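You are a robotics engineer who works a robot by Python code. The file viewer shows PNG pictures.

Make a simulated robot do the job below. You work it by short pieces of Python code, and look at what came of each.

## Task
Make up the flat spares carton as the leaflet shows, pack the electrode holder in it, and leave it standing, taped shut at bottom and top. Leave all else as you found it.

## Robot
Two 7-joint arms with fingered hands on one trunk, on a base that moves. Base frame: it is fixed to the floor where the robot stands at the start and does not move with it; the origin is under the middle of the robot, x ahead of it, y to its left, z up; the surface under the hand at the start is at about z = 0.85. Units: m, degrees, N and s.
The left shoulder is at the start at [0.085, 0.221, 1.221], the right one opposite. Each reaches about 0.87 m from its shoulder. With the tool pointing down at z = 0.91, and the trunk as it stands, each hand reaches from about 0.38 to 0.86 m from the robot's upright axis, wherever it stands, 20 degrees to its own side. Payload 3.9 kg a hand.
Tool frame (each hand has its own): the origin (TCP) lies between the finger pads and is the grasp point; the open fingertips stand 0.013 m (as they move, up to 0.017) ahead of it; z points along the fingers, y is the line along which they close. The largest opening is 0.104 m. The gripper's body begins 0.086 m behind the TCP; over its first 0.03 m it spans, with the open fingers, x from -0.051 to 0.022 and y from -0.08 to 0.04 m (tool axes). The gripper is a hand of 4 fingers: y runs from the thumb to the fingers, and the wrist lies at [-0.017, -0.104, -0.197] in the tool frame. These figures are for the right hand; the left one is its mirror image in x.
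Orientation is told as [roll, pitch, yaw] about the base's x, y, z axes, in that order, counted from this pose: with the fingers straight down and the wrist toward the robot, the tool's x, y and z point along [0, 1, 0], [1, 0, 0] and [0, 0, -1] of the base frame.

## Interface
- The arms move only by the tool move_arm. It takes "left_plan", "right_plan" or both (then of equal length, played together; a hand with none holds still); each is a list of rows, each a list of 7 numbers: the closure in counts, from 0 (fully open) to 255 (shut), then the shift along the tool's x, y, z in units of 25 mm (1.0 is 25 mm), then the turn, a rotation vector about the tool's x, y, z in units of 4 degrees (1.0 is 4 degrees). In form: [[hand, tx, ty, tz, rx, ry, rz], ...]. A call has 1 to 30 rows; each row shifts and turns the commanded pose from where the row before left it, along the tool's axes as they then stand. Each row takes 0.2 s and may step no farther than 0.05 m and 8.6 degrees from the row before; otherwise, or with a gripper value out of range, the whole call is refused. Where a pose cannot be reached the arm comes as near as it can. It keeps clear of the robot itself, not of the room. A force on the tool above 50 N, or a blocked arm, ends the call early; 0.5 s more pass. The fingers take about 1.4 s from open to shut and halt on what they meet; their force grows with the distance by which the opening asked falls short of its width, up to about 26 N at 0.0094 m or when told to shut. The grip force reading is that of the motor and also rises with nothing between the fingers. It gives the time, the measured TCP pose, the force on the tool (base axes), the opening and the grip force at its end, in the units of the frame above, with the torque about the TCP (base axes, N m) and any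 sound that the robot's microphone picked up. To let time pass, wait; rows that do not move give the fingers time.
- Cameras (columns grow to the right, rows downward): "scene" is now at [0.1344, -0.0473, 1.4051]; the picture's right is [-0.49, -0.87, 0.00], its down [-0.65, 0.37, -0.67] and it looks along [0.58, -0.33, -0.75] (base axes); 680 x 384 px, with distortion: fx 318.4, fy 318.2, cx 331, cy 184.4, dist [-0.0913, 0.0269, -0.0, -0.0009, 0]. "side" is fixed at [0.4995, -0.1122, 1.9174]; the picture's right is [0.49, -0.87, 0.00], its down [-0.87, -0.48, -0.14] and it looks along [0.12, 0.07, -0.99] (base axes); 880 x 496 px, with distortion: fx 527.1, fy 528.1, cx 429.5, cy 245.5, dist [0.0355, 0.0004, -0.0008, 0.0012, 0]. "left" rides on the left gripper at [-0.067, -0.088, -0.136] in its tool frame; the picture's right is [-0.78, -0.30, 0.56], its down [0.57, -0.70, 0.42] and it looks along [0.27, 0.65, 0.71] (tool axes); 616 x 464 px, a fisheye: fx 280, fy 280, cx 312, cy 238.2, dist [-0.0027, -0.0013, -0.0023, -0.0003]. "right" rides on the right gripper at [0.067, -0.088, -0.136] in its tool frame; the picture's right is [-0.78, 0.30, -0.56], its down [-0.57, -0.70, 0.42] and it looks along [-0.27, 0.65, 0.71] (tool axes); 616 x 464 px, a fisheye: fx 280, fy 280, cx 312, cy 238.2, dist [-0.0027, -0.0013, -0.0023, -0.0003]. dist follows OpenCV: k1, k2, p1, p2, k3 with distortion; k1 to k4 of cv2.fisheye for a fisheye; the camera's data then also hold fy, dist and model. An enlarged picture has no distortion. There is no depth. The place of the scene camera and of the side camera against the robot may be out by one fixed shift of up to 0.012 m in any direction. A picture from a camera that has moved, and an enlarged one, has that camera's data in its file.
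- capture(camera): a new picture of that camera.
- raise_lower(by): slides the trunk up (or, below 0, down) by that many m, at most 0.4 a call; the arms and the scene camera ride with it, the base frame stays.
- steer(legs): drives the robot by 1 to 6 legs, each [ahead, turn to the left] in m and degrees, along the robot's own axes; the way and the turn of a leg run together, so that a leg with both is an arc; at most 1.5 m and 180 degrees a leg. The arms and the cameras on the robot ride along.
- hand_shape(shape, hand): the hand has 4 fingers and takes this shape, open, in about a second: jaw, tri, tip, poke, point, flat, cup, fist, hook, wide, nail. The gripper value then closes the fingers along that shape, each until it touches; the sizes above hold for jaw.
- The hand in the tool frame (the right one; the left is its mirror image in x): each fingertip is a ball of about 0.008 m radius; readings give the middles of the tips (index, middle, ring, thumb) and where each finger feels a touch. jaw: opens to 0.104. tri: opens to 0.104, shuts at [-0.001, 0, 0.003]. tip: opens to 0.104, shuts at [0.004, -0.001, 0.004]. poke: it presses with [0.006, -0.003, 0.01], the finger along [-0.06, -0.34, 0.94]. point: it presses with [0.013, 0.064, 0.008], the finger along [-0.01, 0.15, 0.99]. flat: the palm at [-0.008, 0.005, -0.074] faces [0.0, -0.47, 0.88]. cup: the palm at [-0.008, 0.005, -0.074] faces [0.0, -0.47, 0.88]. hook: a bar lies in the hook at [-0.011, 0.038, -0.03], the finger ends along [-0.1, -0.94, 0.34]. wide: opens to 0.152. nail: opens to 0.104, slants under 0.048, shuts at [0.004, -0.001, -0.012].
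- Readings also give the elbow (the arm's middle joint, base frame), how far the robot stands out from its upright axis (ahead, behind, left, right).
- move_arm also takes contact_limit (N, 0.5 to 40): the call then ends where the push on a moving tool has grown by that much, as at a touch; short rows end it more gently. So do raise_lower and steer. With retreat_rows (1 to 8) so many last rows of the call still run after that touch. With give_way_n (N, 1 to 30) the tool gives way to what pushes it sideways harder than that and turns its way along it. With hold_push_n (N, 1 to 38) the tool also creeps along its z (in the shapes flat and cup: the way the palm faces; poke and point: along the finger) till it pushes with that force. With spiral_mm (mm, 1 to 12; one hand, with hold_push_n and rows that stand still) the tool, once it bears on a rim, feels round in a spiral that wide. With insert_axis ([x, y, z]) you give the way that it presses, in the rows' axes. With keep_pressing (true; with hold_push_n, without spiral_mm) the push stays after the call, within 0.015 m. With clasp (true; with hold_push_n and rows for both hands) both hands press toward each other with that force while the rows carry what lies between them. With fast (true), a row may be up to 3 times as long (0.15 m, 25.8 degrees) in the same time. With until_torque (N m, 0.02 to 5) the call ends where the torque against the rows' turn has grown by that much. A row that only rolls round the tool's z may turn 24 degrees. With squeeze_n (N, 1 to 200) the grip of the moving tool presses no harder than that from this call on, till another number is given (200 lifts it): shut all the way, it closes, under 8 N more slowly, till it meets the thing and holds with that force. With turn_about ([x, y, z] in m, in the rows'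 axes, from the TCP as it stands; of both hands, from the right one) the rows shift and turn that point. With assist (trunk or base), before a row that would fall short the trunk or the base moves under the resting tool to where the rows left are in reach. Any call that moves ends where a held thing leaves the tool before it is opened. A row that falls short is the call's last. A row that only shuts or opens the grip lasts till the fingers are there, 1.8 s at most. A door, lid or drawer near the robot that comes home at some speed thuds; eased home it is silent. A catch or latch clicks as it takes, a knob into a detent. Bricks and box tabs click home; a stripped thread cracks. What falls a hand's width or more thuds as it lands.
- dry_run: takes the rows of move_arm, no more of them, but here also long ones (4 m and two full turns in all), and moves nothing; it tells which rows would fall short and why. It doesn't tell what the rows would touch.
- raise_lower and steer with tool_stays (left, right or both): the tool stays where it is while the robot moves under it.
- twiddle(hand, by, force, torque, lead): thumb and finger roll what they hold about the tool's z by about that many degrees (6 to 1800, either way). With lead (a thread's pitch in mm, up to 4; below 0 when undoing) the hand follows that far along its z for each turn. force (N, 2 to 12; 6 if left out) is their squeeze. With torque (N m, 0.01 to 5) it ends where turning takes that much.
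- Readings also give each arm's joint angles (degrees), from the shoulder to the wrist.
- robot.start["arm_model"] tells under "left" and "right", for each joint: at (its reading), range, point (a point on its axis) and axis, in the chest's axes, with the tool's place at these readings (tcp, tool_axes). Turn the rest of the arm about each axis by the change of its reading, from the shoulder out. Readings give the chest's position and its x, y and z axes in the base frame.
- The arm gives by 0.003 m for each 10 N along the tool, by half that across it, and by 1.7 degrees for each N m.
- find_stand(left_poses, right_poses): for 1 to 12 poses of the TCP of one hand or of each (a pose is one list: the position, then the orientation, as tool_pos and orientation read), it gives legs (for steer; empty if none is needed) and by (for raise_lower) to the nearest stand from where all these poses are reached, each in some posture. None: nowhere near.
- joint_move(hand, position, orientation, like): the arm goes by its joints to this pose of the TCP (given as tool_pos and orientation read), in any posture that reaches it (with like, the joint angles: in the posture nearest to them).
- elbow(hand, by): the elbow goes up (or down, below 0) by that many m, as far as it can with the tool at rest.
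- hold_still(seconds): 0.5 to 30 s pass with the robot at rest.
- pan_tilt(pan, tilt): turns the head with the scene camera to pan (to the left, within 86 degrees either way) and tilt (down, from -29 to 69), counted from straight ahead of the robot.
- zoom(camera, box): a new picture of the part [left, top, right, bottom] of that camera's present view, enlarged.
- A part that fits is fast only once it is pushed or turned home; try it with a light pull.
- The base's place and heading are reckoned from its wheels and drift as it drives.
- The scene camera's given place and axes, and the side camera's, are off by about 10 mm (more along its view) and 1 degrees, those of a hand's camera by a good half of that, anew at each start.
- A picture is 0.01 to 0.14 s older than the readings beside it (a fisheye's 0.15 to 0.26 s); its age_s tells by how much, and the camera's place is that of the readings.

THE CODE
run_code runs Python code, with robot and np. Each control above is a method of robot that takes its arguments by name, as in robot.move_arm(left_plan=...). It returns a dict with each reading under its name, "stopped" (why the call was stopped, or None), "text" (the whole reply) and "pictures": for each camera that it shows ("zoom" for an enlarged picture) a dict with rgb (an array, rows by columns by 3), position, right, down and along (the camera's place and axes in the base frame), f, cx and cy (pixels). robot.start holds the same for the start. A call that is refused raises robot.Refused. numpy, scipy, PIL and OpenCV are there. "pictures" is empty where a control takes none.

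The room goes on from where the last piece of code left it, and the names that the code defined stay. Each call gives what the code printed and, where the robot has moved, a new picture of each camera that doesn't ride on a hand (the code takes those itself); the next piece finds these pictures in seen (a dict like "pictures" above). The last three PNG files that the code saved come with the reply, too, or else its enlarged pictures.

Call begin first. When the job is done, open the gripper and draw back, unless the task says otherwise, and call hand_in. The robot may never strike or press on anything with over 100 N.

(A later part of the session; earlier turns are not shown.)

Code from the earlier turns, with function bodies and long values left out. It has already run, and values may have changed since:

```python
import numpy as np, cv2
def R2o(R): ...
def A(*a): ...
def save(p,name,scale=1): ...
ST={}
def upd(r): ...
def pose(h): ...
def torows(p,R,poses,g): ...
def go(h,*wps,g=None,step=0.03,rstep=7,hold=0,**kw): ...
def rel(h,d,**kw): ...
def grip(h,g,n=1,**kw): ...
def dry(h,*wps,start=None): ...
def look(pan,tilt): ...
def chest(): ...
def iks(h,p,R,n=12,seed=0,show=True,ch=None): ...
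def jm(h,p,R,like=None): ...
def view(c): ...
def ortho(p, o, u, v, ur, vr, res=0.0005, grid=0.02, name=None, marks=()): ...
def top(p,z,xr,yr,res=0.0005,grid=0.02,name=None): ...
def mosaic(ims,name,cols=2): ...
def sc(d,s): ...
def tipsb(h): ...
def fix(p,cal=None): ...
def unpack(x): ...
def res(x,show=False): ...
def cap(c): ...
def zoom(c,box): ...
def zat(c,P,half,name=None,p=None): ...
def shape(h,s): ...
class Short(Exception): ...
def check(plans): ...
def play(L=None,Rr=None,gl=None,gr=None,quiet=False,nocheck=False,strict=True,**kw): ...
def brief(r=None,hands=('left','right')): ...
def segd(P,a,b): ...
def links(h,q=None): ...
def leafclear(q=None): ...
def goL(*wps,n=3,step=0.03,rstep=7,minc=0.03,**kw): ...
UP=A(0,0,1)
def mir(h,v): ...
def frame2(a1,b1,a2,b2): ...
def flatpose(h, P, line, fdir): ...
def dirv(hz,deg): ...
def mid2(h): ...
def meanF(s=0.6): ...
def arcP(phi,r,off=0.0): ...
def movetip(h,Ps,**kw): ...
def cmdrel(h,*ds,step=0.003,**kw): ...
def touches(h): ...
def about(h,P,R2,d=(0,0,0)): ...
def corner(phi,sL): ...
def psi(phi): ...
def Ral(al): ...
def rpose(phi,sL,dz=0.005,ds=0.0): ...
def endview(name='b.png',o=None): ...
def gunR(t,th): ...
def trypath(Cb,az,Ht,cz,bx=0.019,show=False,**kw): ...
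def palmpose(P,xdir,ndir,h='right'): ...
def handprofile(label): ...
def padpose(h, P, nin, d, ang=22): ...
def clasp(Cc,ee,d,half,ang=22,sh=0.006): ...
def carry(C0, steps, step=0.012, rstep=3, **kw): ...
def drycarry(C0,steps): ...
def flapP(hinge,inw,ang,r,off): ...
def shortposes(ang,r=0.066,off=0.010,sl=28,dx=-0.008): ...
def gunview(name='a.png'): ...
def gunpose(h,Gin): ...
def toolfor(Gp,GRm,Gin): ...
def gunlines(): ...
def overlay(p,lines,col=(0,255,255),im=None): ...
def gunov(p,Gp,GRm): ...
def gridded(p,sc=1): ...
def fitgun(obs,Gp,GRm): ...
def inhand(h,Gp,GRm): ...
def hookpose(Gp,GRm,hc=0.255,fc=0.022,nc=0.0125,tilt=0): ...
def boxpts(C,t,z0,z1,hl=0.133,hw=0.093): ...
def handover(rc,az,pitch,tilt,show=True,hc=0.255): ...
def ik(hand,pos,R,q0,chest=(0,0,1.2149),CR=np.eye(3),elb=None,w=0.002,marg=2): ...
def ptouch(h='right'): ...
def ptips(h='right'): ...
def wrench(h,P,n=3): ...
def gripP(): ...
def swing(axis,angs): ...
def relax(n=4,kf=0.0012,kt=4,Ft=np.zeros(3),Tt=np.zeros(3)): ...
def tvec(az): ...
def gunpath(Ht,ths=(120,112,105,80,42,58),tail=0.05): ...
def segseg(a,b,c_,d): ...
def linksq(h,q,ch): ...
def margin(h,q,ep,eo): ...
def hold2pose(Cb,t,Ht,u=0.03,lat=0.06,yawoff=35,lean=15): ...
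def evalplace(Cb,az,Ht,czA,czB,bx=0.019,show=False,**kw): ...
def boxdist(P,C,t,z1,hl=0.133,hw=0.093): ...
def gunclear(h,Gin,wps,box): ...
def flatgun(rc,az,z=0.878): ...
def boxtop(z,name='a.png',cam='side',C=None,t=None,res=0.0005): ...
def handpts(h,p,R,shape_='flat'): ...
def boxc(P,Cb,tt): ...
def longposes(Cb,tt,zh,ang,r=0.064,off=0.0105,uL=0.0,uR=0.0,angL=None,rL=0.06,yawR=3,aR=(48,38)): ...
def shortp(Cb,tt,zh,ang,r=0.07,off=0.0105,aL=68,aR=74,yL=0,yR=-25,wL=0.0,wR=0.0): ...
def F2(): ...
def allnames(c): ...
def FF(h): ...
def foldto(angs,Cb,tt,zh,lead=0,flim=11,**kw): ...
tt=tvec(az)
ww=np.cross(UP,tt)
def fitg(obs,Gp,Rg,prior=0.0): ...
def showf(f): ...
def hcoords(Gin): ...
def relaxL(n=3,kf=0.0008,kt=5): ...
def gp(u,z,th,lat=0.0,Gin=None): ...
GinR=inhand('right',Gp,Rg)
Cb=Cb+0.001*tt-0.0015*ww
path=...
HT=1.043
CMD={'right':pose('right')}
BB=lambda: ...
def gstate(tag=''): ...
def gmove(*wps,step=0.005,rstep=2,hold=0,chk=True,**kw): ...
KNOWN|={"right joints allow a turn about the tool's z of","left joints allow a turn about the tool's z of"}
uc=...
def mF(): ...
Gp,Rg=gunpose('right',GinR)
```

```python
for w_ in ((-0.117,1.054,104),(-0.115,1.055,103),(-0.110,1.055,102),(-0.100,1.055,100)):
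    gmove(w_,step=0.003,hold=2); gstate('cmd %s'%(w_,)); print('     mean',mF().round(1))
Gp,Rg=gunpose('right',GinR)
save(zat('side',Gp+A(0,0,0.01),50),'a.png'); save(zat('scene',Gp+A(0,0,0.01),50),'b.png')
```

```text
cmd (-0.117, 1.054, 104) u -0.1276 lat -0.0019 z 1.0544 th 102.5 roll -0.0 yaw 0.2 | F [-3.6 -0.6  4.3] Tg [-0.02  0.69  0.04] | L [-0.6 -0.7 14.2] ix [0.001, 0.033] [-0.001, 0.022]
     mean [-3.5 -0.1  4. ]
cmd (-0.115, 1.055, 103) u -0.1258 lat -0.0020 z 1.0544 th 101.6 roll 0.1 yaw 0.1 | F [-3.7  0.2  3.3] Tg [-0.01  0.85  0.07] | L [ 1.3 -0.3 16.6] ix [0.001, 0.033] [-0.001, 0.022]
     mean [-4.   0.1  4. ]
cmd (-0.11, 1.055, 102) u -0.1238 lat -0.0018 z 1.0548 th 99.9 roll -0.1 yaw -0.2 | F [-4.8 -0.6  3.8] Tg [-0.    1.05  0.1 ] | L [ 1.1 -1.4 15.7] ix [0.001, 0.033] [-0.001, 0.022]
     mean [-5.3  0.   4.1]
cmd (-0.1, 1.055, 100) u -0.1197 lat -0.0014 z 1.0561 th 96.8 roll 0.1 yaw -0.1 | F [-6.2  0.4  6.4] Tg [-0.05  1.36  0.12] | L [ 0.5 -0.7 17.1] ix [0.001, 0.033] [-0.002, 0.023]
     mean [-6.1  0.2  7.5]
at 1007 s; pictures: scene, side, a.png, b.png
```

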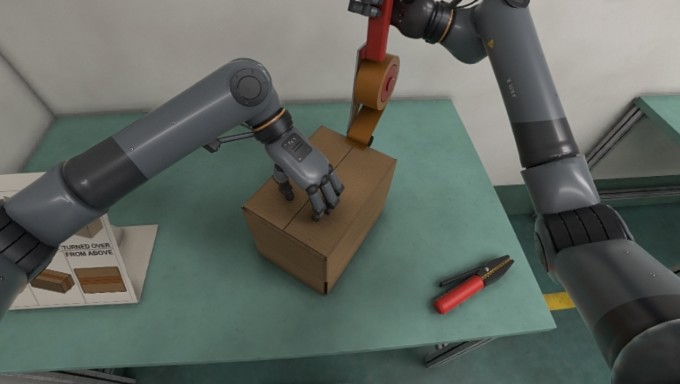

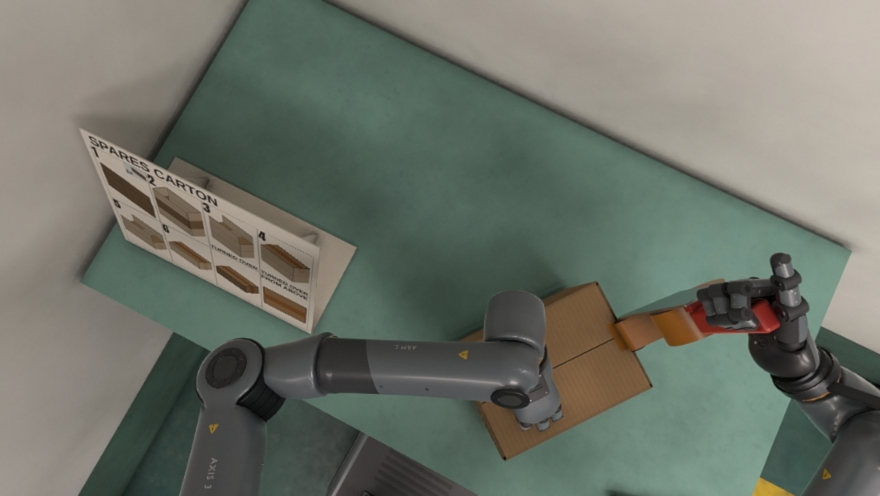

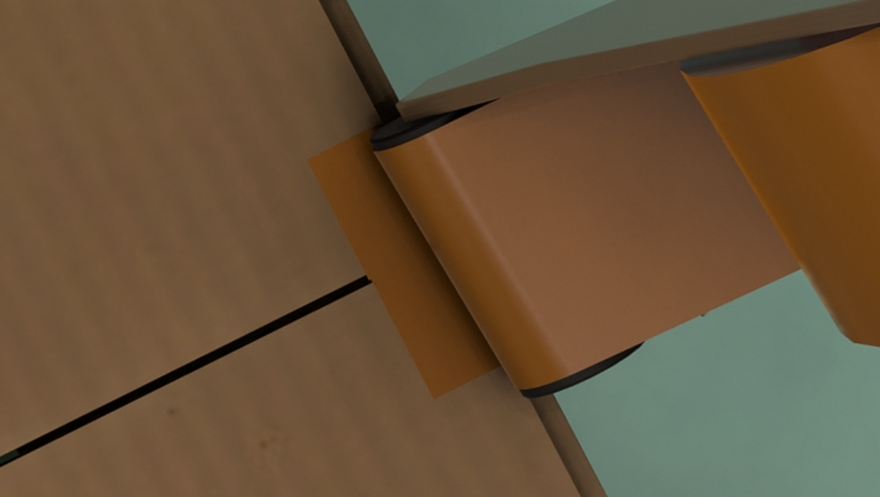

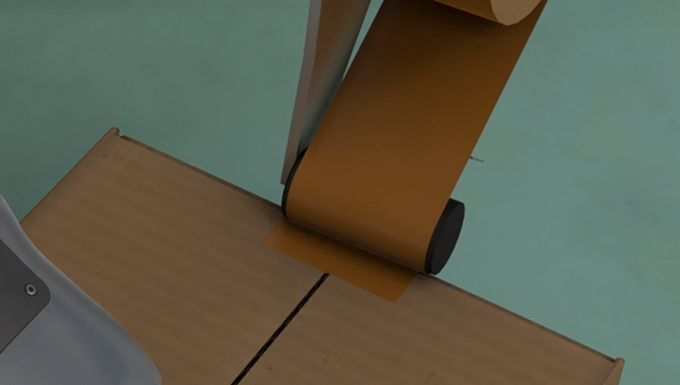

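```python
for w_ in ((-0.110,1.056,100),(-0.112,1.0575,100),(-0.112,1.0585,100)):
    gmove(w_,step=0.003,hold=2); gstate('cmd %s'%(w_,)); print('     mean',mF().round(1))
Gp,Rg=gunpose('right',GinR)
save(zat('side',Gp+A(0,0,0.01),50),'a.png'); save(zat('scene',Gp+A(0,0,0.01),50),'b.png')
```

```text
cmd (-0.11, 1.056, 100) u -0.1145 lat -0.0009 z 1.0572 th 99.7 roll -0.1 yaw -0.1 | F [-1.2  0.7  4.6] Tg [-0.03 -0.21  0.08] | L [-0.2 -0.8 16. ] ix [0.001, 0.033] [-0.001, 0.022]
     mean [-2.1  0.3  4.6]
cmd (-0.112, 1.0575, 100) u -0.1136 lat -0.0017 z 1.0572 th 100.4 roll 0.0 yaw -0.2 | F [-0.5  1.1  1.8] Tg [-0.09 -0.18  0.03] | L [-1.5 -0.3 16.9] ix [0.001, 0.033] [-0.001, 0.022]
     mean [0.5 0.1 1.6]
cmd (-0.112, 1.0585, 100) u -0.1165 lat -0.0024 z 1.0574 th 100.1 roll 0.1 yaw -0.2 | F [ 0.3 -0.2  0. ] Tg [-0.08  0.04  0.01] | L [-0.1 -0.4 16.3] ix [0.001, 0.033] [-0.001, 0.022]
     mean [-0.   0.2 -0.1]
at 1010 s; pictures: scene, side, a.png, b.png
```

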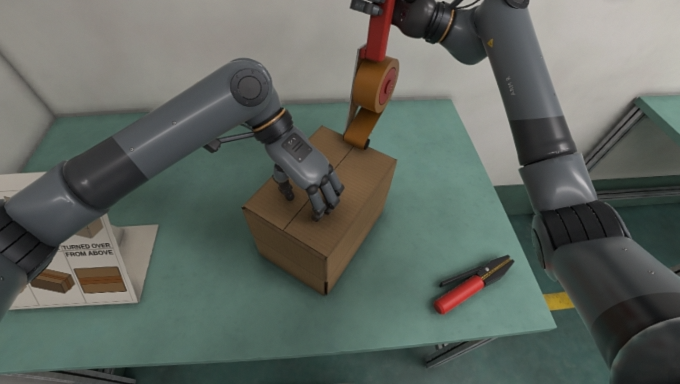

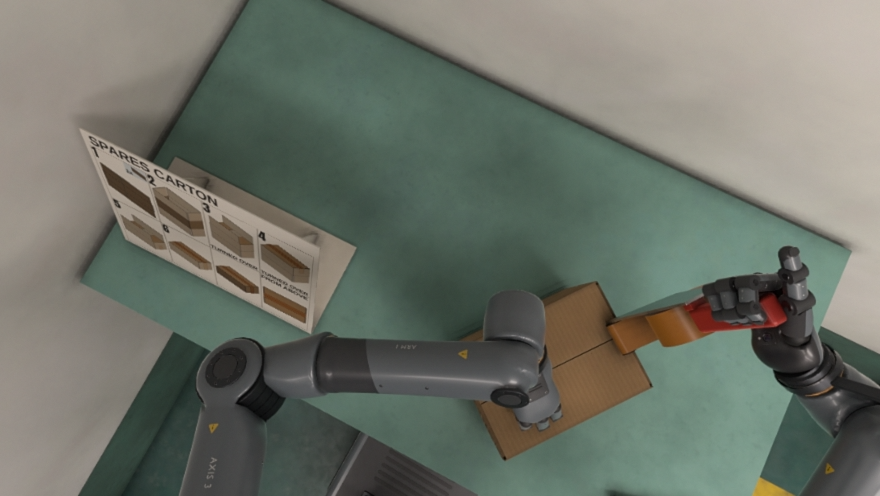

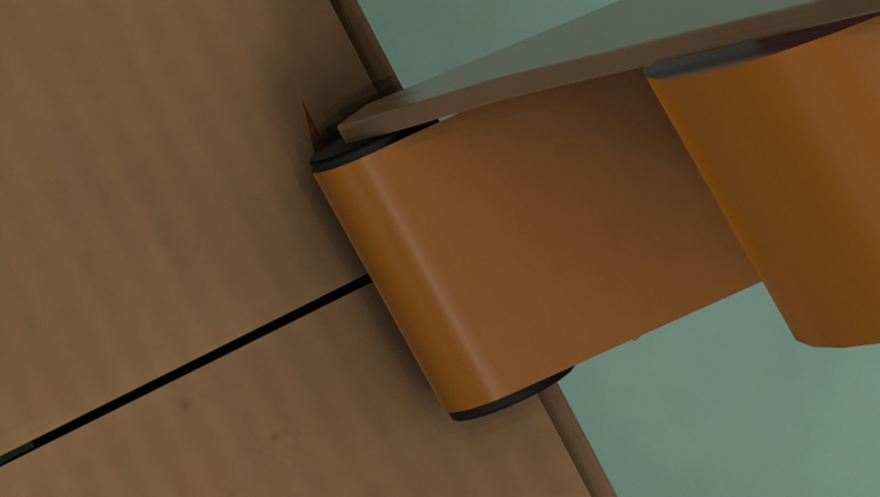

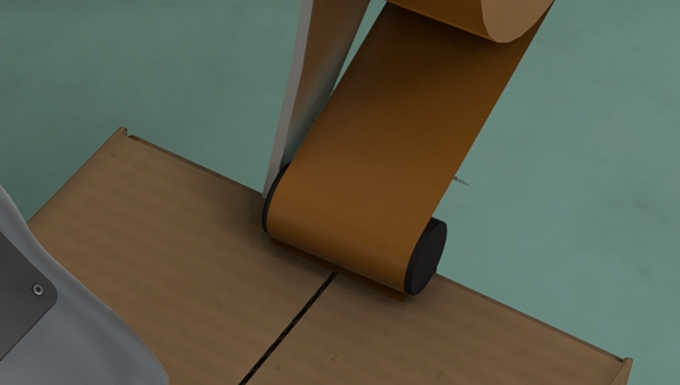

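```python
zc_=1.0545
def roll_to(u0,u1,th0,th1,Fz=8,du=0.012,lat=-0.002):
    global zc_
    n=max(1,int(round(abs(u1-u0)/du)))
    for i in range(1,n+1):
        u_=u0+(u1-u0)*i/n; th=th0+(th1-th0)*i/n
        gmove((u_,zc_,th,lat),step=0.004,hold=2); gstate('cmd u %.3f z %.4f'%(u_,zc_)); F=mF(); print('     mean',F.round(1))
        zc_+=np.clip((F[2]-Fz)*0.0003,-0.0015,0.002)
gmove((-0.112,zc_,99,-0.002),step=0.002,hold=2); gstate(); print(mF())
roll_to(-0.112,-0.062,99,97)
Gp,Rg=gunpose('right',GinR)
save(zat('side',Gp+A(0,0,0.01),70),'a.png'); save(zat('scene',Gp+A(0,0,0.01),70),'b.png')
```

```text
u -0.1154 lat -0.0037 z 1.0563 th 98.9 roll -0.0 yaw -0.2 | F [-0.5 -0.1  7.7] Tg [ 0.02 -0.31  0.02] | L [-0.4 -1.4 16. ] ix [0.001, 0.033] [-0.001, 0.022]
[-0.5332  0.0313  7.24  ]
  >> heard rip
cmd u -0.100 z 1.0545 u -0.1024 lat -0.0045 z 1.0576 th 98.0 roll 0.1 yaw -0.1 | F [-0.5  0.   8.9] Tg [ 0.12 -0.27  0.03] | L [-1.4 -0.3 17.1] ix [0.001, 0.033] [-0.003, 0.023]
     mean [-1.   0.3  9.7]
cmd u -0.087 z 1.0550 u -0.0899 lat -0.0034 z 1.0567 th 97.8 roll -0.2 yaw -0.2 | F [-0.8  0.2  7.7] Tg [-0.03 -0.23  0.02] | L [-0.9 -0.1 15.4] ix [0.001, 0.033] [-0.003, 0.023]
     mean [-0.6 -0.1  6.8]
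  >> heard rip
cmd u -0.074 z 1.0546 u -0.0794 lat -0.0018 z 1.0551 th 96.9 roll -0.0 yaw -0.2 | F [-1.6 -0.6  9.2] Tg [ 0.13 -0.22  0.02] | L [-0.7  0.5 15.1] ix [0.001, 0.033] [-0.003, 0.023]
     mean [-0.8  0.3  9.4]
cmd u -0.062 z 1.0550 u -0.0658 lat -0.0015 z 1.0574 th 96.5 roll -0.3 yaw -0.1 | F [-1.1  0.2  7.1] Tg [ 0.09 -0.11  0.02] | L [-1.1 -0.2 17.6] ix [0.001, 0.033] [-0.003, 0.023]
     mean [-1.1 -0.   7.7]
at 1018 s; pictures: scene, side, a.png, b.png
```

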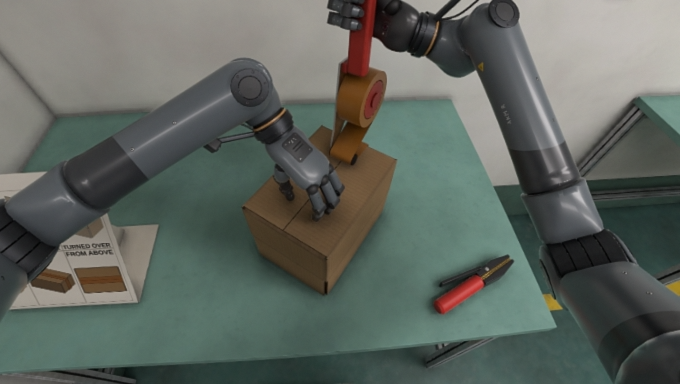

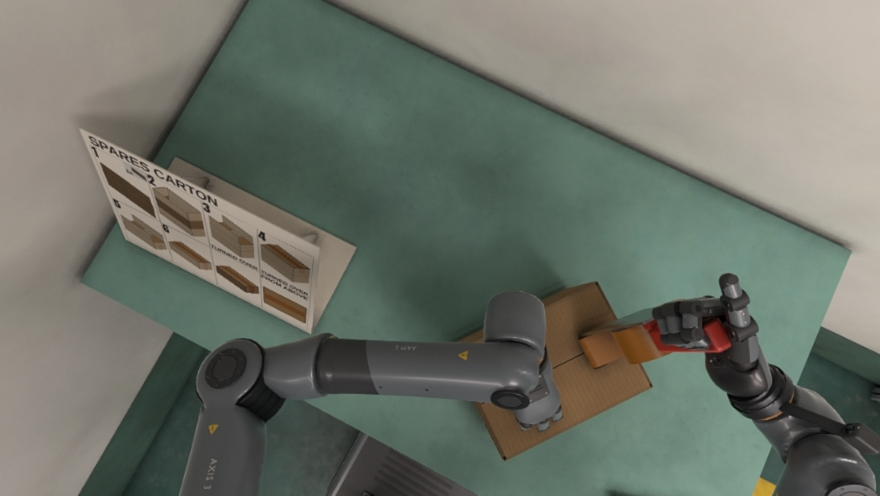

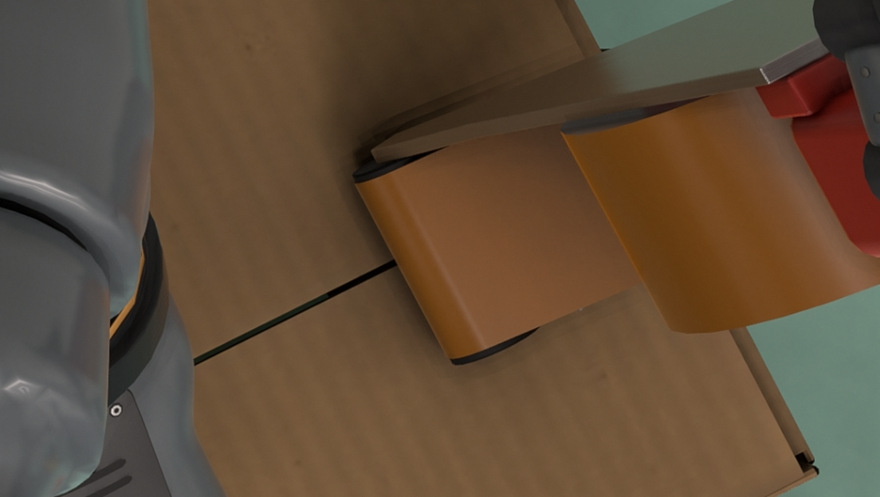

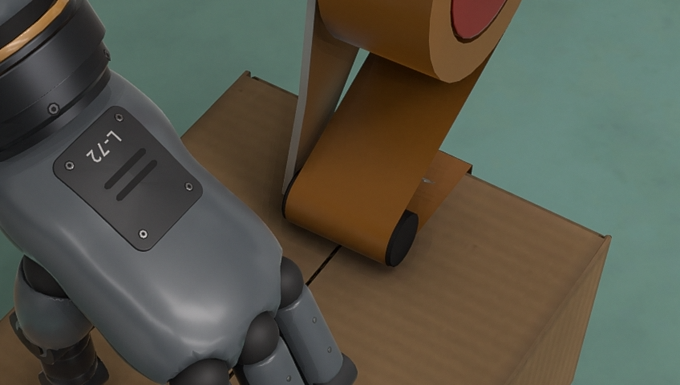

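```python
roll_to(-0.062,-0.045,97,96,du=0.009)
for k in range(3):
    r=upd(robot.raise_lower(by=0.042,tool_stays='both')); print(r['stopped'],chest()[0],r.get('left_still pressing with'),r.get('heard'))
    gstate(); print(pose('left')[0],ST['left_joint angles'],ST['right_joint angles'])
upd(robot.hold_still(seconds=0.6)); print(mF(),ST['left_mean force'])
save(zat('scene',Cb*A(1,1,0)+1.04*UP,100),'b.png',2)
```

```text
>> heard rip
cmd u -0.053 z 1.0550 u -0.0569 lat -0.0030 z 1.0564 th 96.2 roll -0.2 yaw -0.1 | F [-1.7 -0.5  8.2] Tg [ 0.06 -0.14 -0.02] | L [-1.3 -1.4 16.9] ix [0.001, 0.033] [-0.003, 0.023]
     mean [-0.6  0.4  8.1]
cmd u -0.045 z 1.0550 u -0.0464 lat -0.0030 z 1.0570 th 95.7 roll -0.2 yaw 0.0 | F [-0.3 -0.1  7.8] Tg [ 0.02 -0.19 -0.01] | L [-1.3 -1.4 16.5] ix [0.001, 0.033] [-0.003, 0.023]
     mean [-0.6  0.3  7.4]
None [ 0.0146 -0.3119  1.3897] 16 None
 u -0.0460 lat -0.0027 z 1.0569 th 95.7 roll -0.2 yaw 0.0 | F [-1.  -0.1  9.5] Tg [ 0.06 -0.2  -0.01] | L [-1.1  0.1 16.7] ix [0.001, 0.033] [-0.003, 0.023]
[ 0.4672 -0.289   1.0553] [42.4, 38.0, -47.3, 105.0, 91.0, -84.5, -63.5] [30.0, 28.1, -10.1, 97.5, 121.5, -55.5, 41.1]
None [ 0.016  -0.3125  1.4327] 16 None
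 u -0.0464 lat -0.0029 z 1.0568 th 95.7 roll -0.2 yaw -0.1 | F [-0.3  0.1  8.4] Tg [ 0.05 -0.2   0.02] | L [-0.4  0.1 18.7] ix [0.001, 0.033] [-0.003, 0.023]
[ 0.4672 -0.2891  1.0551] [40.3, 36.2, -50.1, 100.6, 88.5, -81.5, -67.8] [27.5, 25.6, -10.4, 93.8, 121.9, -58.2, 35.1]
None [ 0.0156 -0.3129  1.4751] 16 None
 u -0.0459 lat -0.0026 z 1.0568 th 95.7 roll -0.2 yaw -0.2 | F [-1.1 -0.2  8.8] Tg [ 0.07 -0.17  0.01] | L [-0.4  0.2 16.6] ix [0.001, 0.033] [-0.003, 0.023]
[ 0.4663 -0.2895  1.0563] [38.8, 34.0, -52.8, 95.7, 86.0, -78.5, -71.7] [25.8, 23.4, -10.7, 89.2, 122.5, -60.9, 29.0]
[-0.6867 -0.0632  8.59  ] [-0.11, -0.89, 16.35]
at 1025 s; pictures: scene, side, b.png
```

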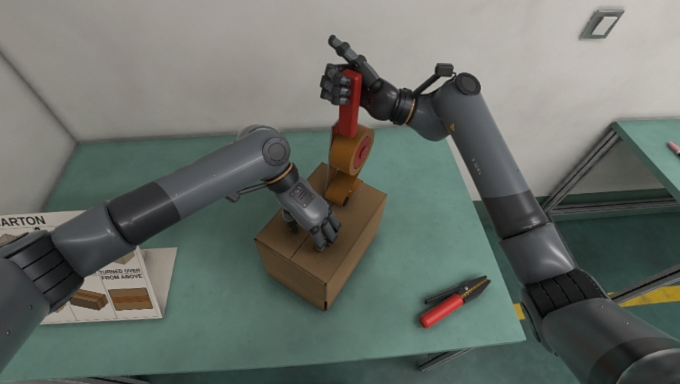

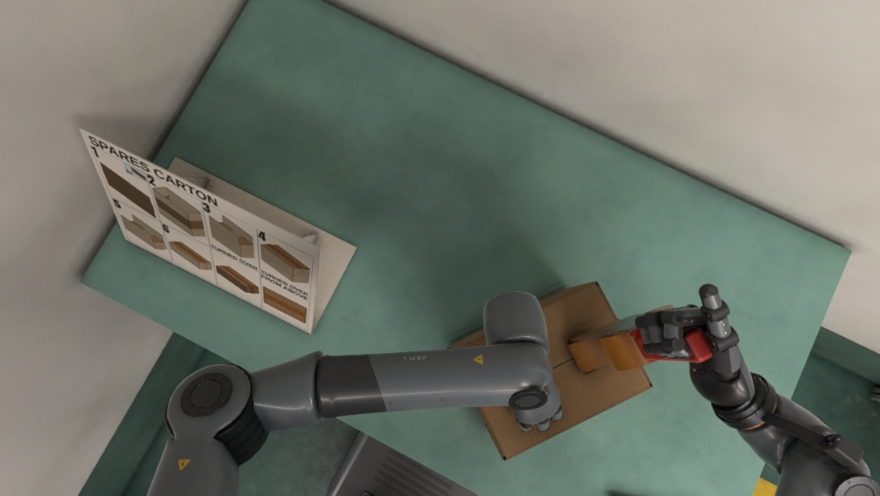

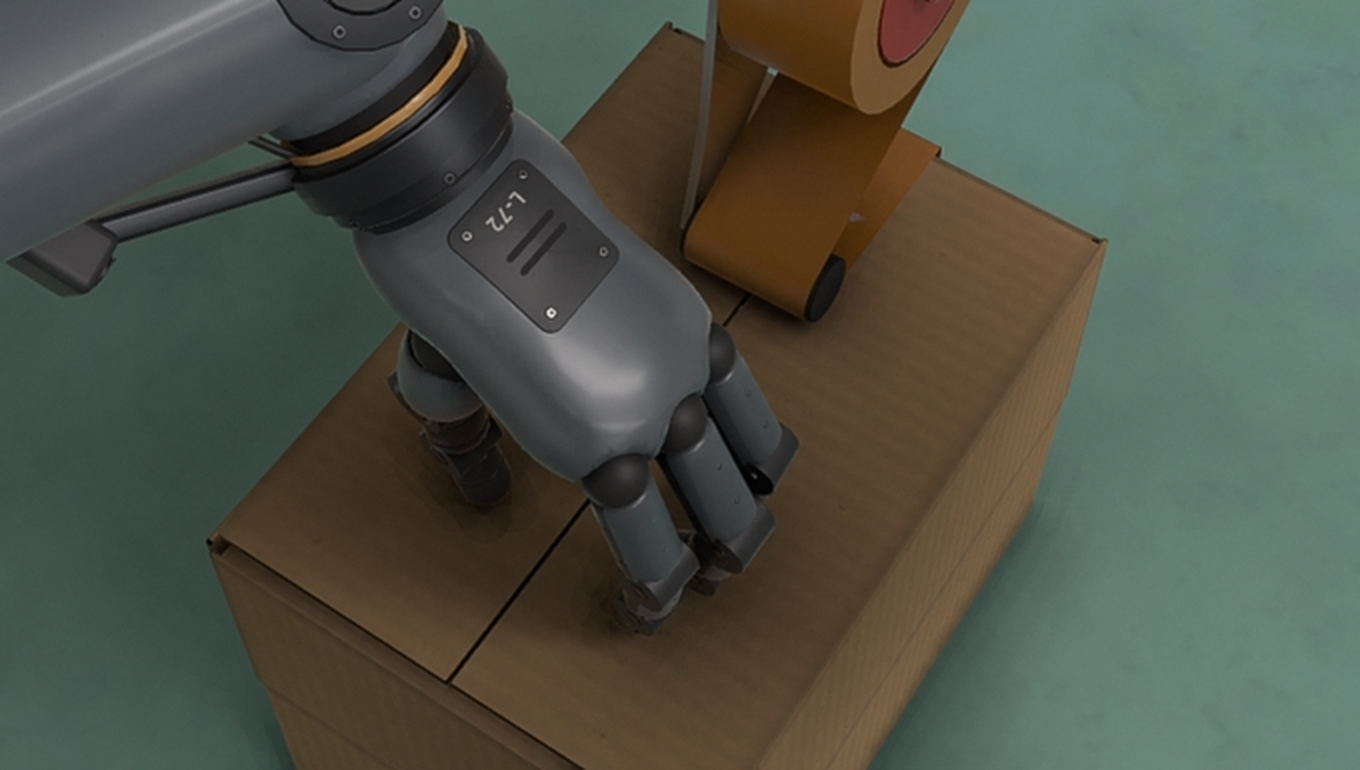

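```python
def hold2(u=0.02,lat=0.068,yo=25,ang=52,dz=0.0):
    P=Cb*A(1,1,0)+u*tt-lat*ww+(HT+0.009+dz)*UP
    return padpose('left',P,-UP,np.cos(np.radians(yo))*ww-np.sin(np.radians(yo))*tt,ang)
ch=chest()
for yo,ang in ((25,52),(10,52),(40,50)):
    H2=hold2(yo=yo,ang=ang)
    q,ep,eo,pts=ik('left',*H2,np.array(ST['left_joint angles']),*ch)
    print(yo,ang,R2o(H2[1]),q.round(),margin('left',q,ep,eo),'elb',pts[3].round(3),'wr',boxc(pts[5],Cb,tt).round(3),'cam',boxc(H2[0]+H2[1]@A(-0.067,-0.088,-0.136),Cb,tt).round(3))
    print('   tips',boxc(handpts('left',*H2),Cb,tt).round(3).tolist())
    LL=linksq('left',q,ch); qr=np.array(ST['right_joint angles']); out=[]
    for u_,z_,th in path[5:]:
        p,R=gp(u_,z_,th); qr,ep,eo,ptr=ik('right',p,R,qr,*ch); Gp_=p+R@GinR[0]; Rg_=R@GinR[1]
        RL=linksq('right',qr,ch)+[(Gp_,Gp_+Rg_@A(0.33,0.03,0),0.04)]
        d=min(min(segd(a+(b-a)*s,c,d_) for s in np.linspace(0,1,8))-r1-r2 for a,b,r1 in RL for c,d_,r2 in LL)
        out.append(round(float(d),3))
    print('   ',out)
```

```text
25 52 [  0.      23.8937 -99.8   ] [ 58.  52. -74.  97.  83. -66. -46.] 47.40586348882401 elb [0.322 0.081 1.405] wr [[ 0.065 -0.178  1.3  ]] cam [[ 0.145 -0.151  1.238]]
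   tips [[0.048, -0.063, 1.061], [0.02, -0.068, 1.052], [-0.003, -0.084, 1.061], [0.082, -0.075, 1.099]]
Traceback (most recent call last):
  File "code156", line 14, in <module>
    d=min(min(segd(a+(b-a)*s,c,d_) for s in np.linspace(0,1,8))-r1-r2 for a,b,r1 in RL for c,d_,r2 in LL)
  File "code156", line 14, in <genexpr>
    d=min(min(segd(a+(b-a)*s,c,d_) for s in np.linspace(0,1,8))-r1-r2 for a,b,r1 in RL for c,d_,r2 in LL)
          ~~~^^^^^^^^^^^^^^^^^^^^^^^^^^^^^^^^^^^^^^^^^^^^^^^^^^
  File "code156", line 14, in <genexpr>
    d=min(min(segd(a+(b-a)*s,c,d_) for s in np.linspace(0,1,8))-r1-r2 for a,b,r1 in RL for c,d_,r2 in LL)
              ~~~~^^^^^^^^^^^^^^^^
  File "code40", line 4, in segd
    t=np.clip(((P-a)@(b-a))/((b-a)@(b-a)),0,1); return np.linalg.norm(P-(a+t[:,None]*(b-a)),axis=1).min()
                                                                           ~^^^^^^^^
IndexError: invalid index to scalar variable.
at 1025 s; pictures: none, as the robot has not moved
```

```python
def armgap(RL,LL):
    return min(segd(a+np.linspace(0,1,10)[:,None]*(b-a),c,d_)-r1-r2 for a,b,r1 in RL for c,d_,r2 in LL)
for u2,yo,ang in ((0.02,25,52),(0.02,10,48),(0.0,0,48),(-0.02,10,48)):
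    H2=hold2(u=u2,yo=yo,ang=ang)
    q,ep,eo,pts=ik('left',*H2,np.array(ST['left_joint angles']),*ch,elb=None)
    print(u2,yo,ang,R2o(H2[1]),q.round(),margin('left',q,ep,eo),'elb',pts[3].round(3),'wr',boxc(pts[5],Cb,tt).round(3),'cam',boxc(H2[0]+H2[1]@A(-0.067,-0.088,-0.136),Cb,tt).round(3))
    LL=linksq('left',q,ch); qr=np.array(ST['right_joint angles']); out=[]
    for u_,z_,th in path[5:]:
        p,R=gp(u_,z_,th); qr,ep,eo,ptr=ik('right',p,R,qr,*ch); Gp_=p+R@GinR[0]; Rg_=R@GinR[1]
        RL=linksq('right',qr,ch)+[(Gp_,Gp_+Rg_@A(0.33,0.03,0),0.04)]
        out.append(round(float(armgap(RL,LL)),3))
    print('   ',out)
```

```text
0.02 25 52 [  0.      23.8937 -99.8   ] [ 58.  52. -74.  97.  83. -66. -46.] 47.40586348882401 elb [0.322 0.081 1.405] wr [[ 0.065 -0.178  1.3  ]] cam [[ 0.145 -0.151  1.238]]
    [0.052, 0.034, 0.046, 0.063, 0.083, 0.093, 0.139, 0.102]
0.02 10 48 [   0.       19.8937 -114.8   ] [ 59.  46. -72.  85.  91. -69. -69.] 45.62277197455293 elb [0.336 0.057 1.397] wr [[ 0.038 -0.203  1.291]] cam [[ 0.121 -0.193  1.228]]
    [0.057, 0.046, 0.064, 0.082, 0.095, 0.082, 0.132, 0.117]
0.0 0 48 [   0.       19.8937 -124.8   ] [ 64.  37. -73.  72.  94. -74. -83.] 41.44541270461016 elb [0.359 0.013 1.396] wr [[-0.006 -0.204  1.291]] cam [[ 0.078 -0.209  1.228]]
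    [0.049, 0.051, 0.083, 0.081, 0.066, 0.065, 0.123, 0.096]
-0.02 10 48 [   0.       19.8937 -114.8   ] [ 62.  38. -71.  73.  91. -71. -73.] 43.67012343755354 elb [0.355 0.017 1.392] wr [[-0.002 -0.203  1.291]] cam [[ 0.081 -0.193  1.228]]
    [0.047, 0.051, 0.085, 0.081, 0.068, 0.064, 0.121, 0.095]
at 1025 s; pictures: none, as the robot has not moved
```

```python
gmove((-0.045,zc_-0.001,96,-0.002),hold=2); print(mF())
pl,Rl=pose('left')
r=upd(robot.move_arm(left_plan=[[140,0,0,-0.08,0,0,0]]*4+[[140,0,0,-0.3,0,0,0]]*1)); print(r.get('heard'),FF('left'))
upd(robot.hold_still(seconds=0.6)); gstate(); print(mF(),ST['left_mean force'],boxc(tipsb('left'),Cb,tt).round(3).tolist())
save(zat('scene',Cb*A(1,1,0)+1.04*UP,100),'b.png',2)
```

```text
[-0.8462  0.0086  9.91  ]
None [0.2 0.5 0.3]
 u -0.0484 lat -0.0025 z 1.0548 th 95.7 roll -0.3 yaw -0.1 | F [-0.5 -0.5 10.6] Tg [ 0.13 -0.3   0.  ] | L [-0.1 -0.3 -0.2] ix [0.001, 0.033] [-0.003, 0.023]
[-0.7406 -0.0033 11.04  ] [-0.27, -0.02, 0.42] [[0.078, 0.033, 1.058], [0.057, 0.034, 1.058], [0.036, 0.035, 1.061], [0.067, -0.029, 1.059]]
at 1029 s; pictures: scene, side, b.png
```

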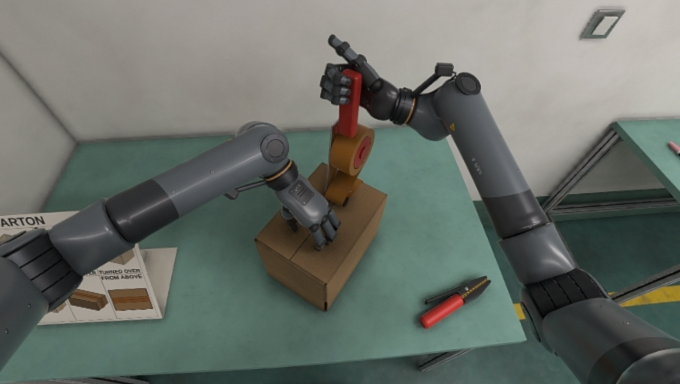

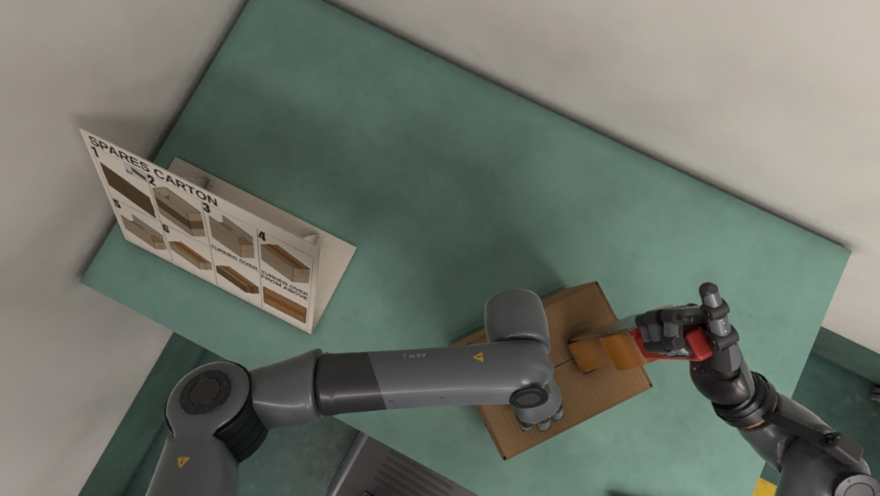

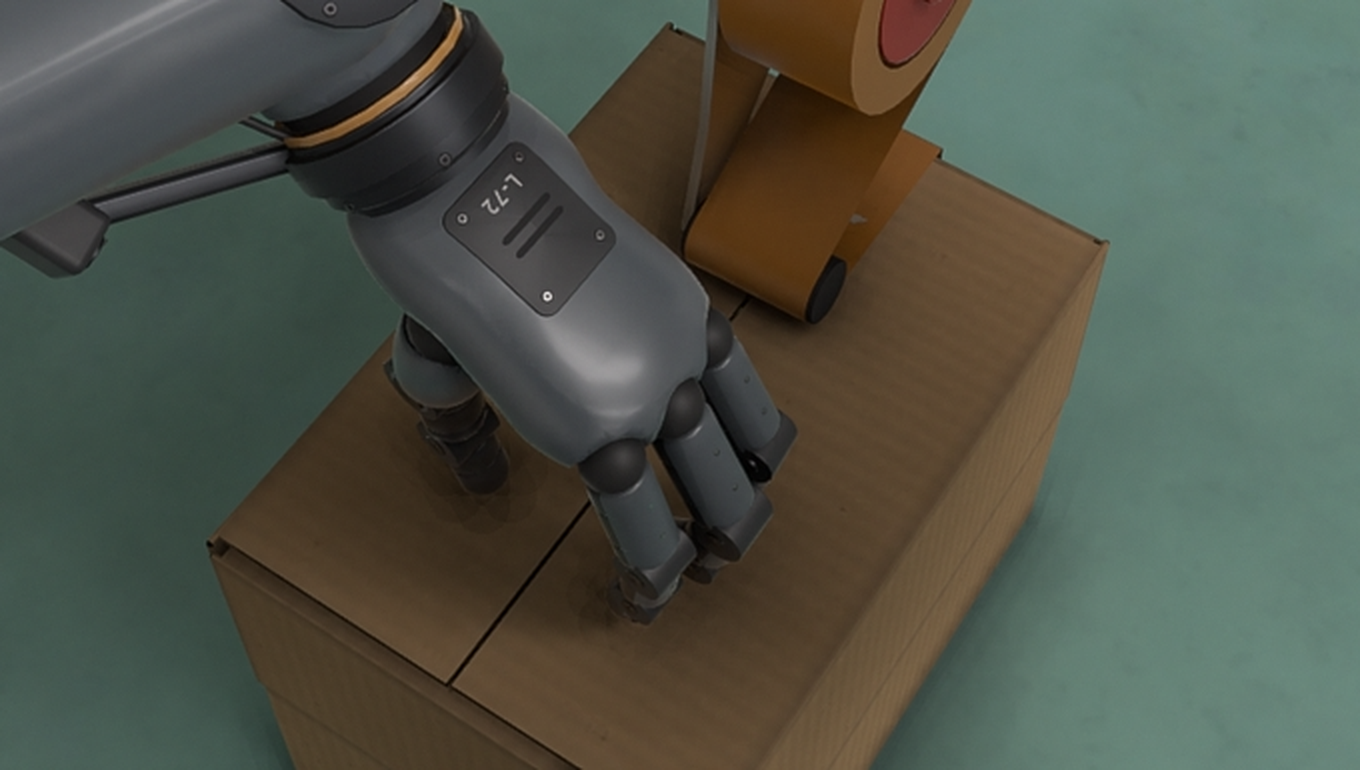

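```python
pl,Rl=pose('left')
H2=hold2(u=0.02,lat=0.07,yo=10,ang=48)
try:
    goL((pl+0.035*UP,Rl),(H2[0]+0.05*UP-0.01*ww,H2[1]),step=0.02,rstep=5)
    shape('left','flat'); upd(robot.hold_still(seconds=1.5))
    print(boxc(tipsb('left'),Cb,tt).round(3).tolist())
    go('left',(H2[0]+0.008*UP,H2[1]),step=0.012,quiet=True)
    for k in range(10):
        rel('left',-0.002*UP,quiet=True); print((BB()@FF('left')).round(1),boxc(tipsb('left'),Cb,tt)[:3].round(3).tolist())
        if FF('left')[2]>10: break
except Short as e: print('short',e)
brief(); upd(robot.hold_still(seconds=0.6)); print(mF(),BB()@np.array(ST['left_mean force']))
```

```text
t=1032.8 stopped=None
 left p=[0.5911, -0.1485, 1.1206] o=[-0.2, 19.8, -115.1] F=[0.4, 0.3, 0.5] T=[0.0, 0.03, -0.01] gap=0.0468 gf=0.0 q=[49.2, 42.5, -49.8, 87.7, 80.1, -86.5, -69.6] elb=[0.3225, 0.0566, 1.3576]
  | right_touch: [[0.0087, -0.0083, -0.0488], [-0.0103, -0.0065, -0.0542], [-0.0296, -0.0069, -0.0589], [0.0211, -0.0085, -0.0718]]
clear [np.float64(0.236), np.float64(0.194), np.float64(0.221), np.float64(0.207)]
[[0.048, -0.083, 1.111], [0.019, -0.08, 1.104], [-0.007, -0.09, 1.11], [0.076, -0.106, 1.145]]
[0.1 1.1 0.8] [[0.049, -0.072, 1.067], [0.021, -0.069, 1.06], [-0.005, -0.079, 1.066]]
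[-0.3  0.4 -0.6] [[0.049, -0.071, 1.064], [0.02, -0.068, 1.056], [-0.006, -0.078, 1.063]]
[ 0.6 -0.2 -0.3] [[0.049, -0.072, 1.061], [0.02, -0.069, 1.054], [-0.006, -0.079, 1.06]]
[ 0.8 -0.2 -1.7] [[0.049, -0.072, 1.059], [0.02, -0.069, 1.052], [-0.006, -0.079, 1.058]]
[0.9 0.3 0.7] [[0.049, -0.07, 1.059], [0.02, -0.066, 1.05], [-0.005, -0.077, 1.058]]
[ 1.1 -1.4  1.3] [[0.049, -0.071, 1.056], [0.019, -0.067, 1.048], [-0.006, -0.078, 1.056]]
[ 0.5 -1.4  3. ] [[0.049, -0.072, 1.057], [0.019, -0.067, 1.049], [-0.005, -0.079, 1.056]]
[ 0.7 -1.4  6.4] [[0.05, -0.071, 1.056], [0.021, -0.065, 1.049], [-0.004, -0.078, 1.056]]
[ 1.  -1.3  7.1] [[0.05, -0.071, 1.055], [0.021, -0.064, 1.049], [-0.005, -0.078, 1.054]]
[ 1.4 -1.6  8.4] [[0.049, -0.07, 1.054], [0.02, -0.063, 1.048], [-0.006, -0.077, 1.054]]
t=1041.8 stopped=None
 left p=[0.5824, -0.1583, 1.0621] o=[0.5, 18.6, -114.8] F=[-0.2, 2.1, 8.4] T=[-0.82, 0.27, -0.13] gap=0.0958 gf=0.0 q=[45.8, 38.9, -52.4, 83.3, 77.0, -80.7, -72.4] elb=[0.3107, 0.044, 1.3333]
 right p=[0.5866, -0.3188, 1.3467] o=[107.8, 3.7, 30.4] F=[-0.4, -0.3, 6.1] T=[-0.25, 0.09, 0.02] gap=0.0014 gf=25.9 q=[25.8, 23.6, -10.8, 89.3, 122.3, -60.8, 29.3] elb=[0.2514, -0.6313, 1.2501]
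  | left_touch: [-, [0.0112, 0.1088, -0.0166], -, -]
  | right_touch: [[0.0081, -0.008, -0.0489], [-0.0102, -0.0073, -0.0544], [-0.0296, -0.006, -0.0587], [0.0211, -0.009, -0.072]]
[-0.5969  0.5959  9.85  ] [ 1.0983 -0.564   8.    ]
at 1042 s; pictures: scene, side
```

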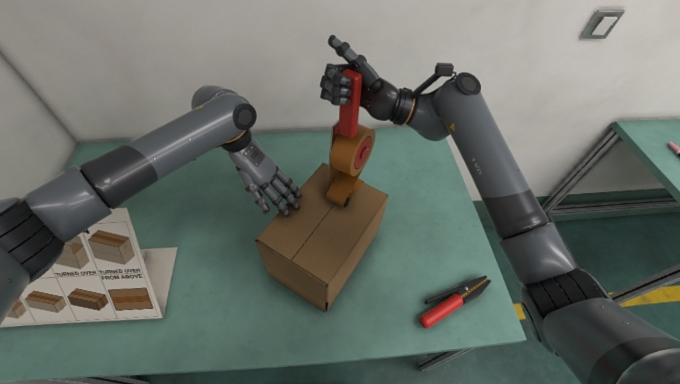

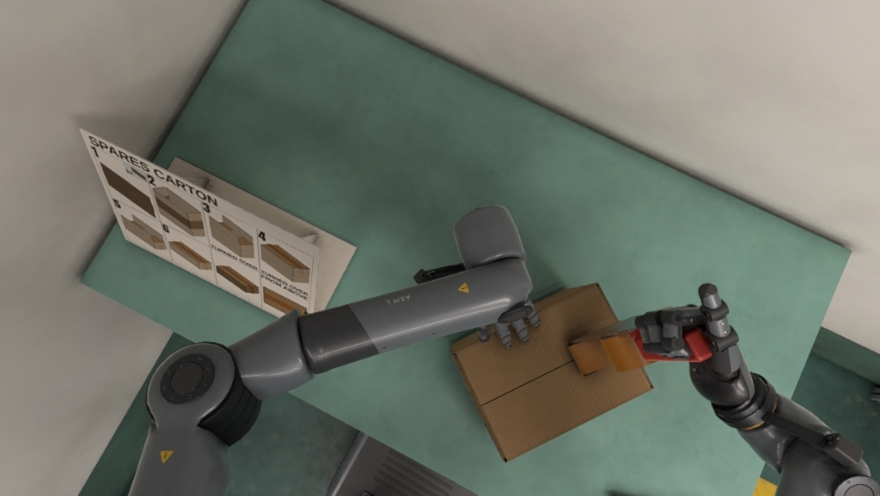

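```python
for k in range(3):
    rel('left',-0.002*UP-0.001*ww,quiet=True); print((BB()@FF('left')).round(1),boxc(tipsb('left'),Cb,tt)[:3].round(3).tolist())
    if FF('left')[2]>12: break
zc_=1.0545
roll_to(-0.045,0.02,96,95)
boxtop(1.043,'a.png',C=Cb,t=tt)
```

```text
[ 2.7 -1.1 11.5] [[0.048, -0.069, 1.055], [0.02, -0.063, 1.05], [-0.006, -0.076, 1.055]]
[ 2.3 -1.9 12.5] [[0.049, -0.071, 1.055], [0.02, -0.064, 1.05], [-0.006, -0.078, 1.055]]
  >> heard rip
cmd u -0.032 z 1.0545 u -0.0341 lat -0.0017 z 1.0551 th 95.4 roll 0.0 yaw -0.1 | F [-1.3 -0.3  8. ] Tg [-0.02 -0.22  0.  ] | L [ 1.9 -0.  13.5] ix [0.001, 0.033] [-0.003, 0.023]
     mean [-1.  -0.1  7.7]
cmd u -0.019 z 1.0544 u -0.0218 lat -0.0021 z 1.0560 th 95.2 roll -0.3 yaw 0.0 | F [-1.2 -0.2  8.6] Tg [ 0.1  -0.15  0.01] | L [ 2.2 -2.  15.7] ix [0.001, 0.033] [-0.003, 0.023]
     mean [-1.1  0.   8.5]
  >> heard rip
cmd u -0.006 z 1.0546 u -0.0095 lat -0.0019 z 1.0557 th 94.9 roll -0.1 yaw -0.1 | F [-1.   0.7  8.8] Tg [ 0.   -0.15  0.07] | L [ 1.7 -1.  14.1] ix [0.001, 0.033] [-0.003, 0.023]
     mean [-0.5  0.   7.9]
  >> heard rip
cmd u 0.007 z 1.0545 u 0.0028 lat -0.0005 z 1.0554 th 94.5 roll -0.4 yaw -0.0 | F [-1.7  0.7  7.9] Tg [ 0.11 -0.13  0.02] | L [ 1.5 -1.1 13.6] ix [0.001, 0.033] [-0.003, 0.023]
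     mean [-0.9 -0.   8.6]
cmd u 0.020 z 1.0547 u 0.0174 lat -0.0008 z 1.0564 th 94.6 roll -0.3 yaw 0.2 | F [-0.7 -0.5  7.3] Tg [ 0.08 -0.14 -0.01] | L [ 1.5 -0.2 14.5] ix [0.001, 0.033] [-0.003, 0.023]
     mean [-1.1  0.3  7.5]
at 1051 s; pictures: scene, side, a.png
```

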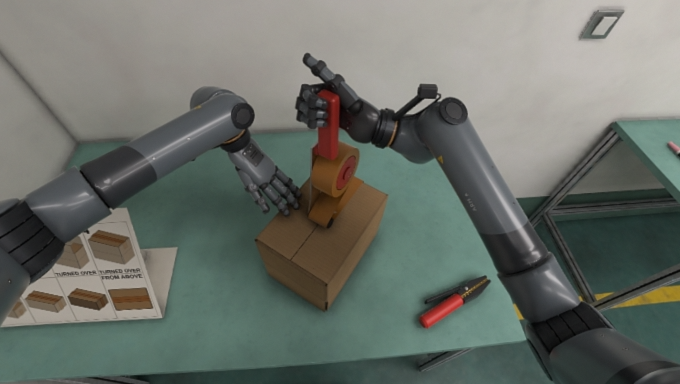

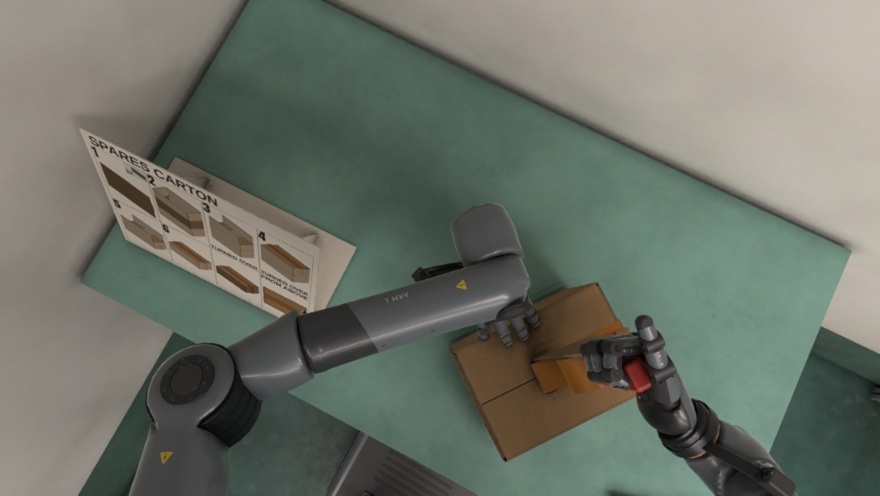

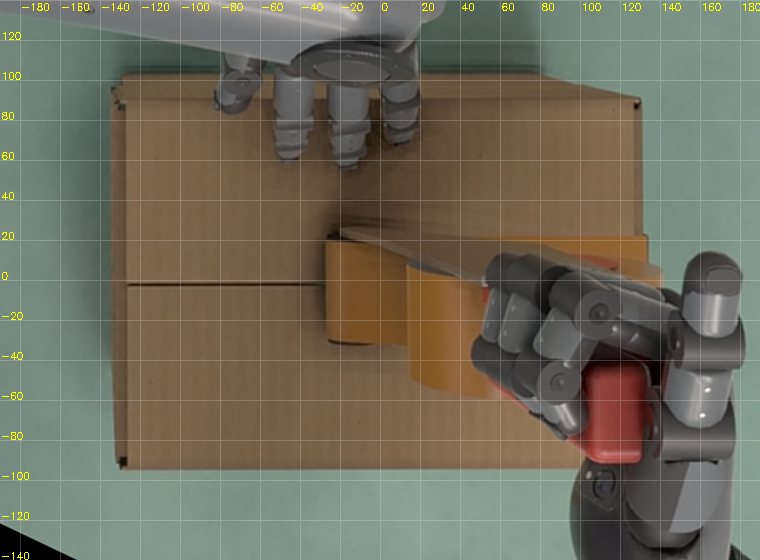

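```python
roll_to(0.02,0.116,95,90,lat=-0.0015)
print(ST['right_joint angles'])
def gdry(*wps,step=0.02,rstep=6):
    P=[gp(*w_) for w_ in wps]; rows=torows(*CMD['right'],P,255)
    print(robot.dry_run(right_plan=rows)['text'][:500])
gdry((0.135,1.054,85),(0.14,1.045,75),(0.138,1.04,60),(0.137,1.03,45),(0.137,1.01,42),(0.137,0.985,42),(0.137,0.985,52),(0.137,0.985,62))
save(zat('scene',Cb*A(1,1,0)+0.05*tt+1.04*UP,100),'b.png',2)
```

```text
>> heard rip
cmd u 0.032 z 1.0546 u 0.0295 lat -0.0016 z 1.0551 th 93.9 roll 0.0 yaw 0.1 | F [0.1 0.7 8. ] Tg [ 0.01 -0.17  0.07] | L [ 0.9 -0.  13.3] ix [0.001, 0.033] [-0.003, 0.023]
     mean [-0.9  0.3  7.5]
cmd u 0.044 z 1.0544 u 0.0416 lat -0.0005 z 1.0555 th 93.2 roll -0.0 yaw -0.4 | F [-0.1 -0.4  7.5] Tg [-0.08 -0.11 -0.02] | L [ 0.7  0.4 16.6] ix [0.001, 0.033] [-0.003, 0.023]
     mean [-1.   0.2  8.1]
  >> heard rip
cmd u 0.056 z 1.0545 u 0.0531 lat -0.0011 z 1.0562 th 92.5 roll -0.1 yaw -0.4 | F [-0.6 -0.5  8.8] Tg [ 0.01 -0.12  0.  ] | L [-0.5 -0.5 14.2] ix [0.001, 0.033] [-0.003, 0.023]
     mean [-0.9  0.2  8.4]
cmd u 0.068 z 1.0546 u 0.0660 lat -0.0009 z 1.0569 th 92.2 roll -0.1 yaw -0.4 | F [-0.4  0.7  4.8] Tg [-0.06 -0.02  0.04] | L [ 1.2 -0.  17.1] ix [0.001, 0.033] [-0.003, 0.023]
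     mean [-0.6 -0.   5.5]
  >> heard rip
cmd u 0.080 z 1.0538 u 0.0764 lat 0.0011 z 1.0555 th 91.4 roll -0.4 yaw -0.2 | F [-1.1 -0.7  8. ] Tg [ 0.2  -0.02 -0.06] | L [-0.1 -0.9  6.8] ix [0.001, 0.033] [-0.003, 0.023]
     mean [-0.6 -0.   9.5]
cmd u 0.092 z 1.0543 u 0.0877 lat 0.0005 z 1.0564 th 90.6 roll -0.6 yaw -0.2 | F [-2.  -0.3  7.7] Tg [-0.02 -0.02  0.03] | L [ 0.8 -0.1 13.5] ix [0.001, 0.033] [-0.003, 0.023]
     mean [-1.  -0.3  8.4]
  >> heard rip
cmd u 0.104 z 1.0544 u 0.1006 lat 0.0003 z 1.0563 th 90.2 roll -0.4 yaw -0.1 | F [-1.3  0.2  9.2] Tg [ 0.05 -0.07  0.01] | L [ 1.  -0.9 14.5] ix [0.001, 0.033] [-0.003, 0.023]
     mean [-0.8 -0.5  7.9]
  >> heard rip
cmd u 0.116 z 1.0544 u 0.1114 lat 0.0003 z 1.0555 th 89.1 roll -0.5 yaw -0.2 | F [-0.6  0.2  9. ] Tg [0.09 0.02 0.03] | L [ 0.   0.6 13.2] ix [0.001, 0.033] [-0.003, 0.023]
     mean [-0.9 -0.   8.2]
[10.1, 27.0, -29.2, 123.8, 102.8, -38.2, 38.2]
every row is in reach
right fingertips at the last pose, as now bent (base frame): [[0.314, -0.167, 1.241], [0.322, -0.172, 1.225], [0.331, -0.177, 1.208], [0.35, -0.13, 1.292]]
at 1064 s; pictures: scene, side, b.png
```

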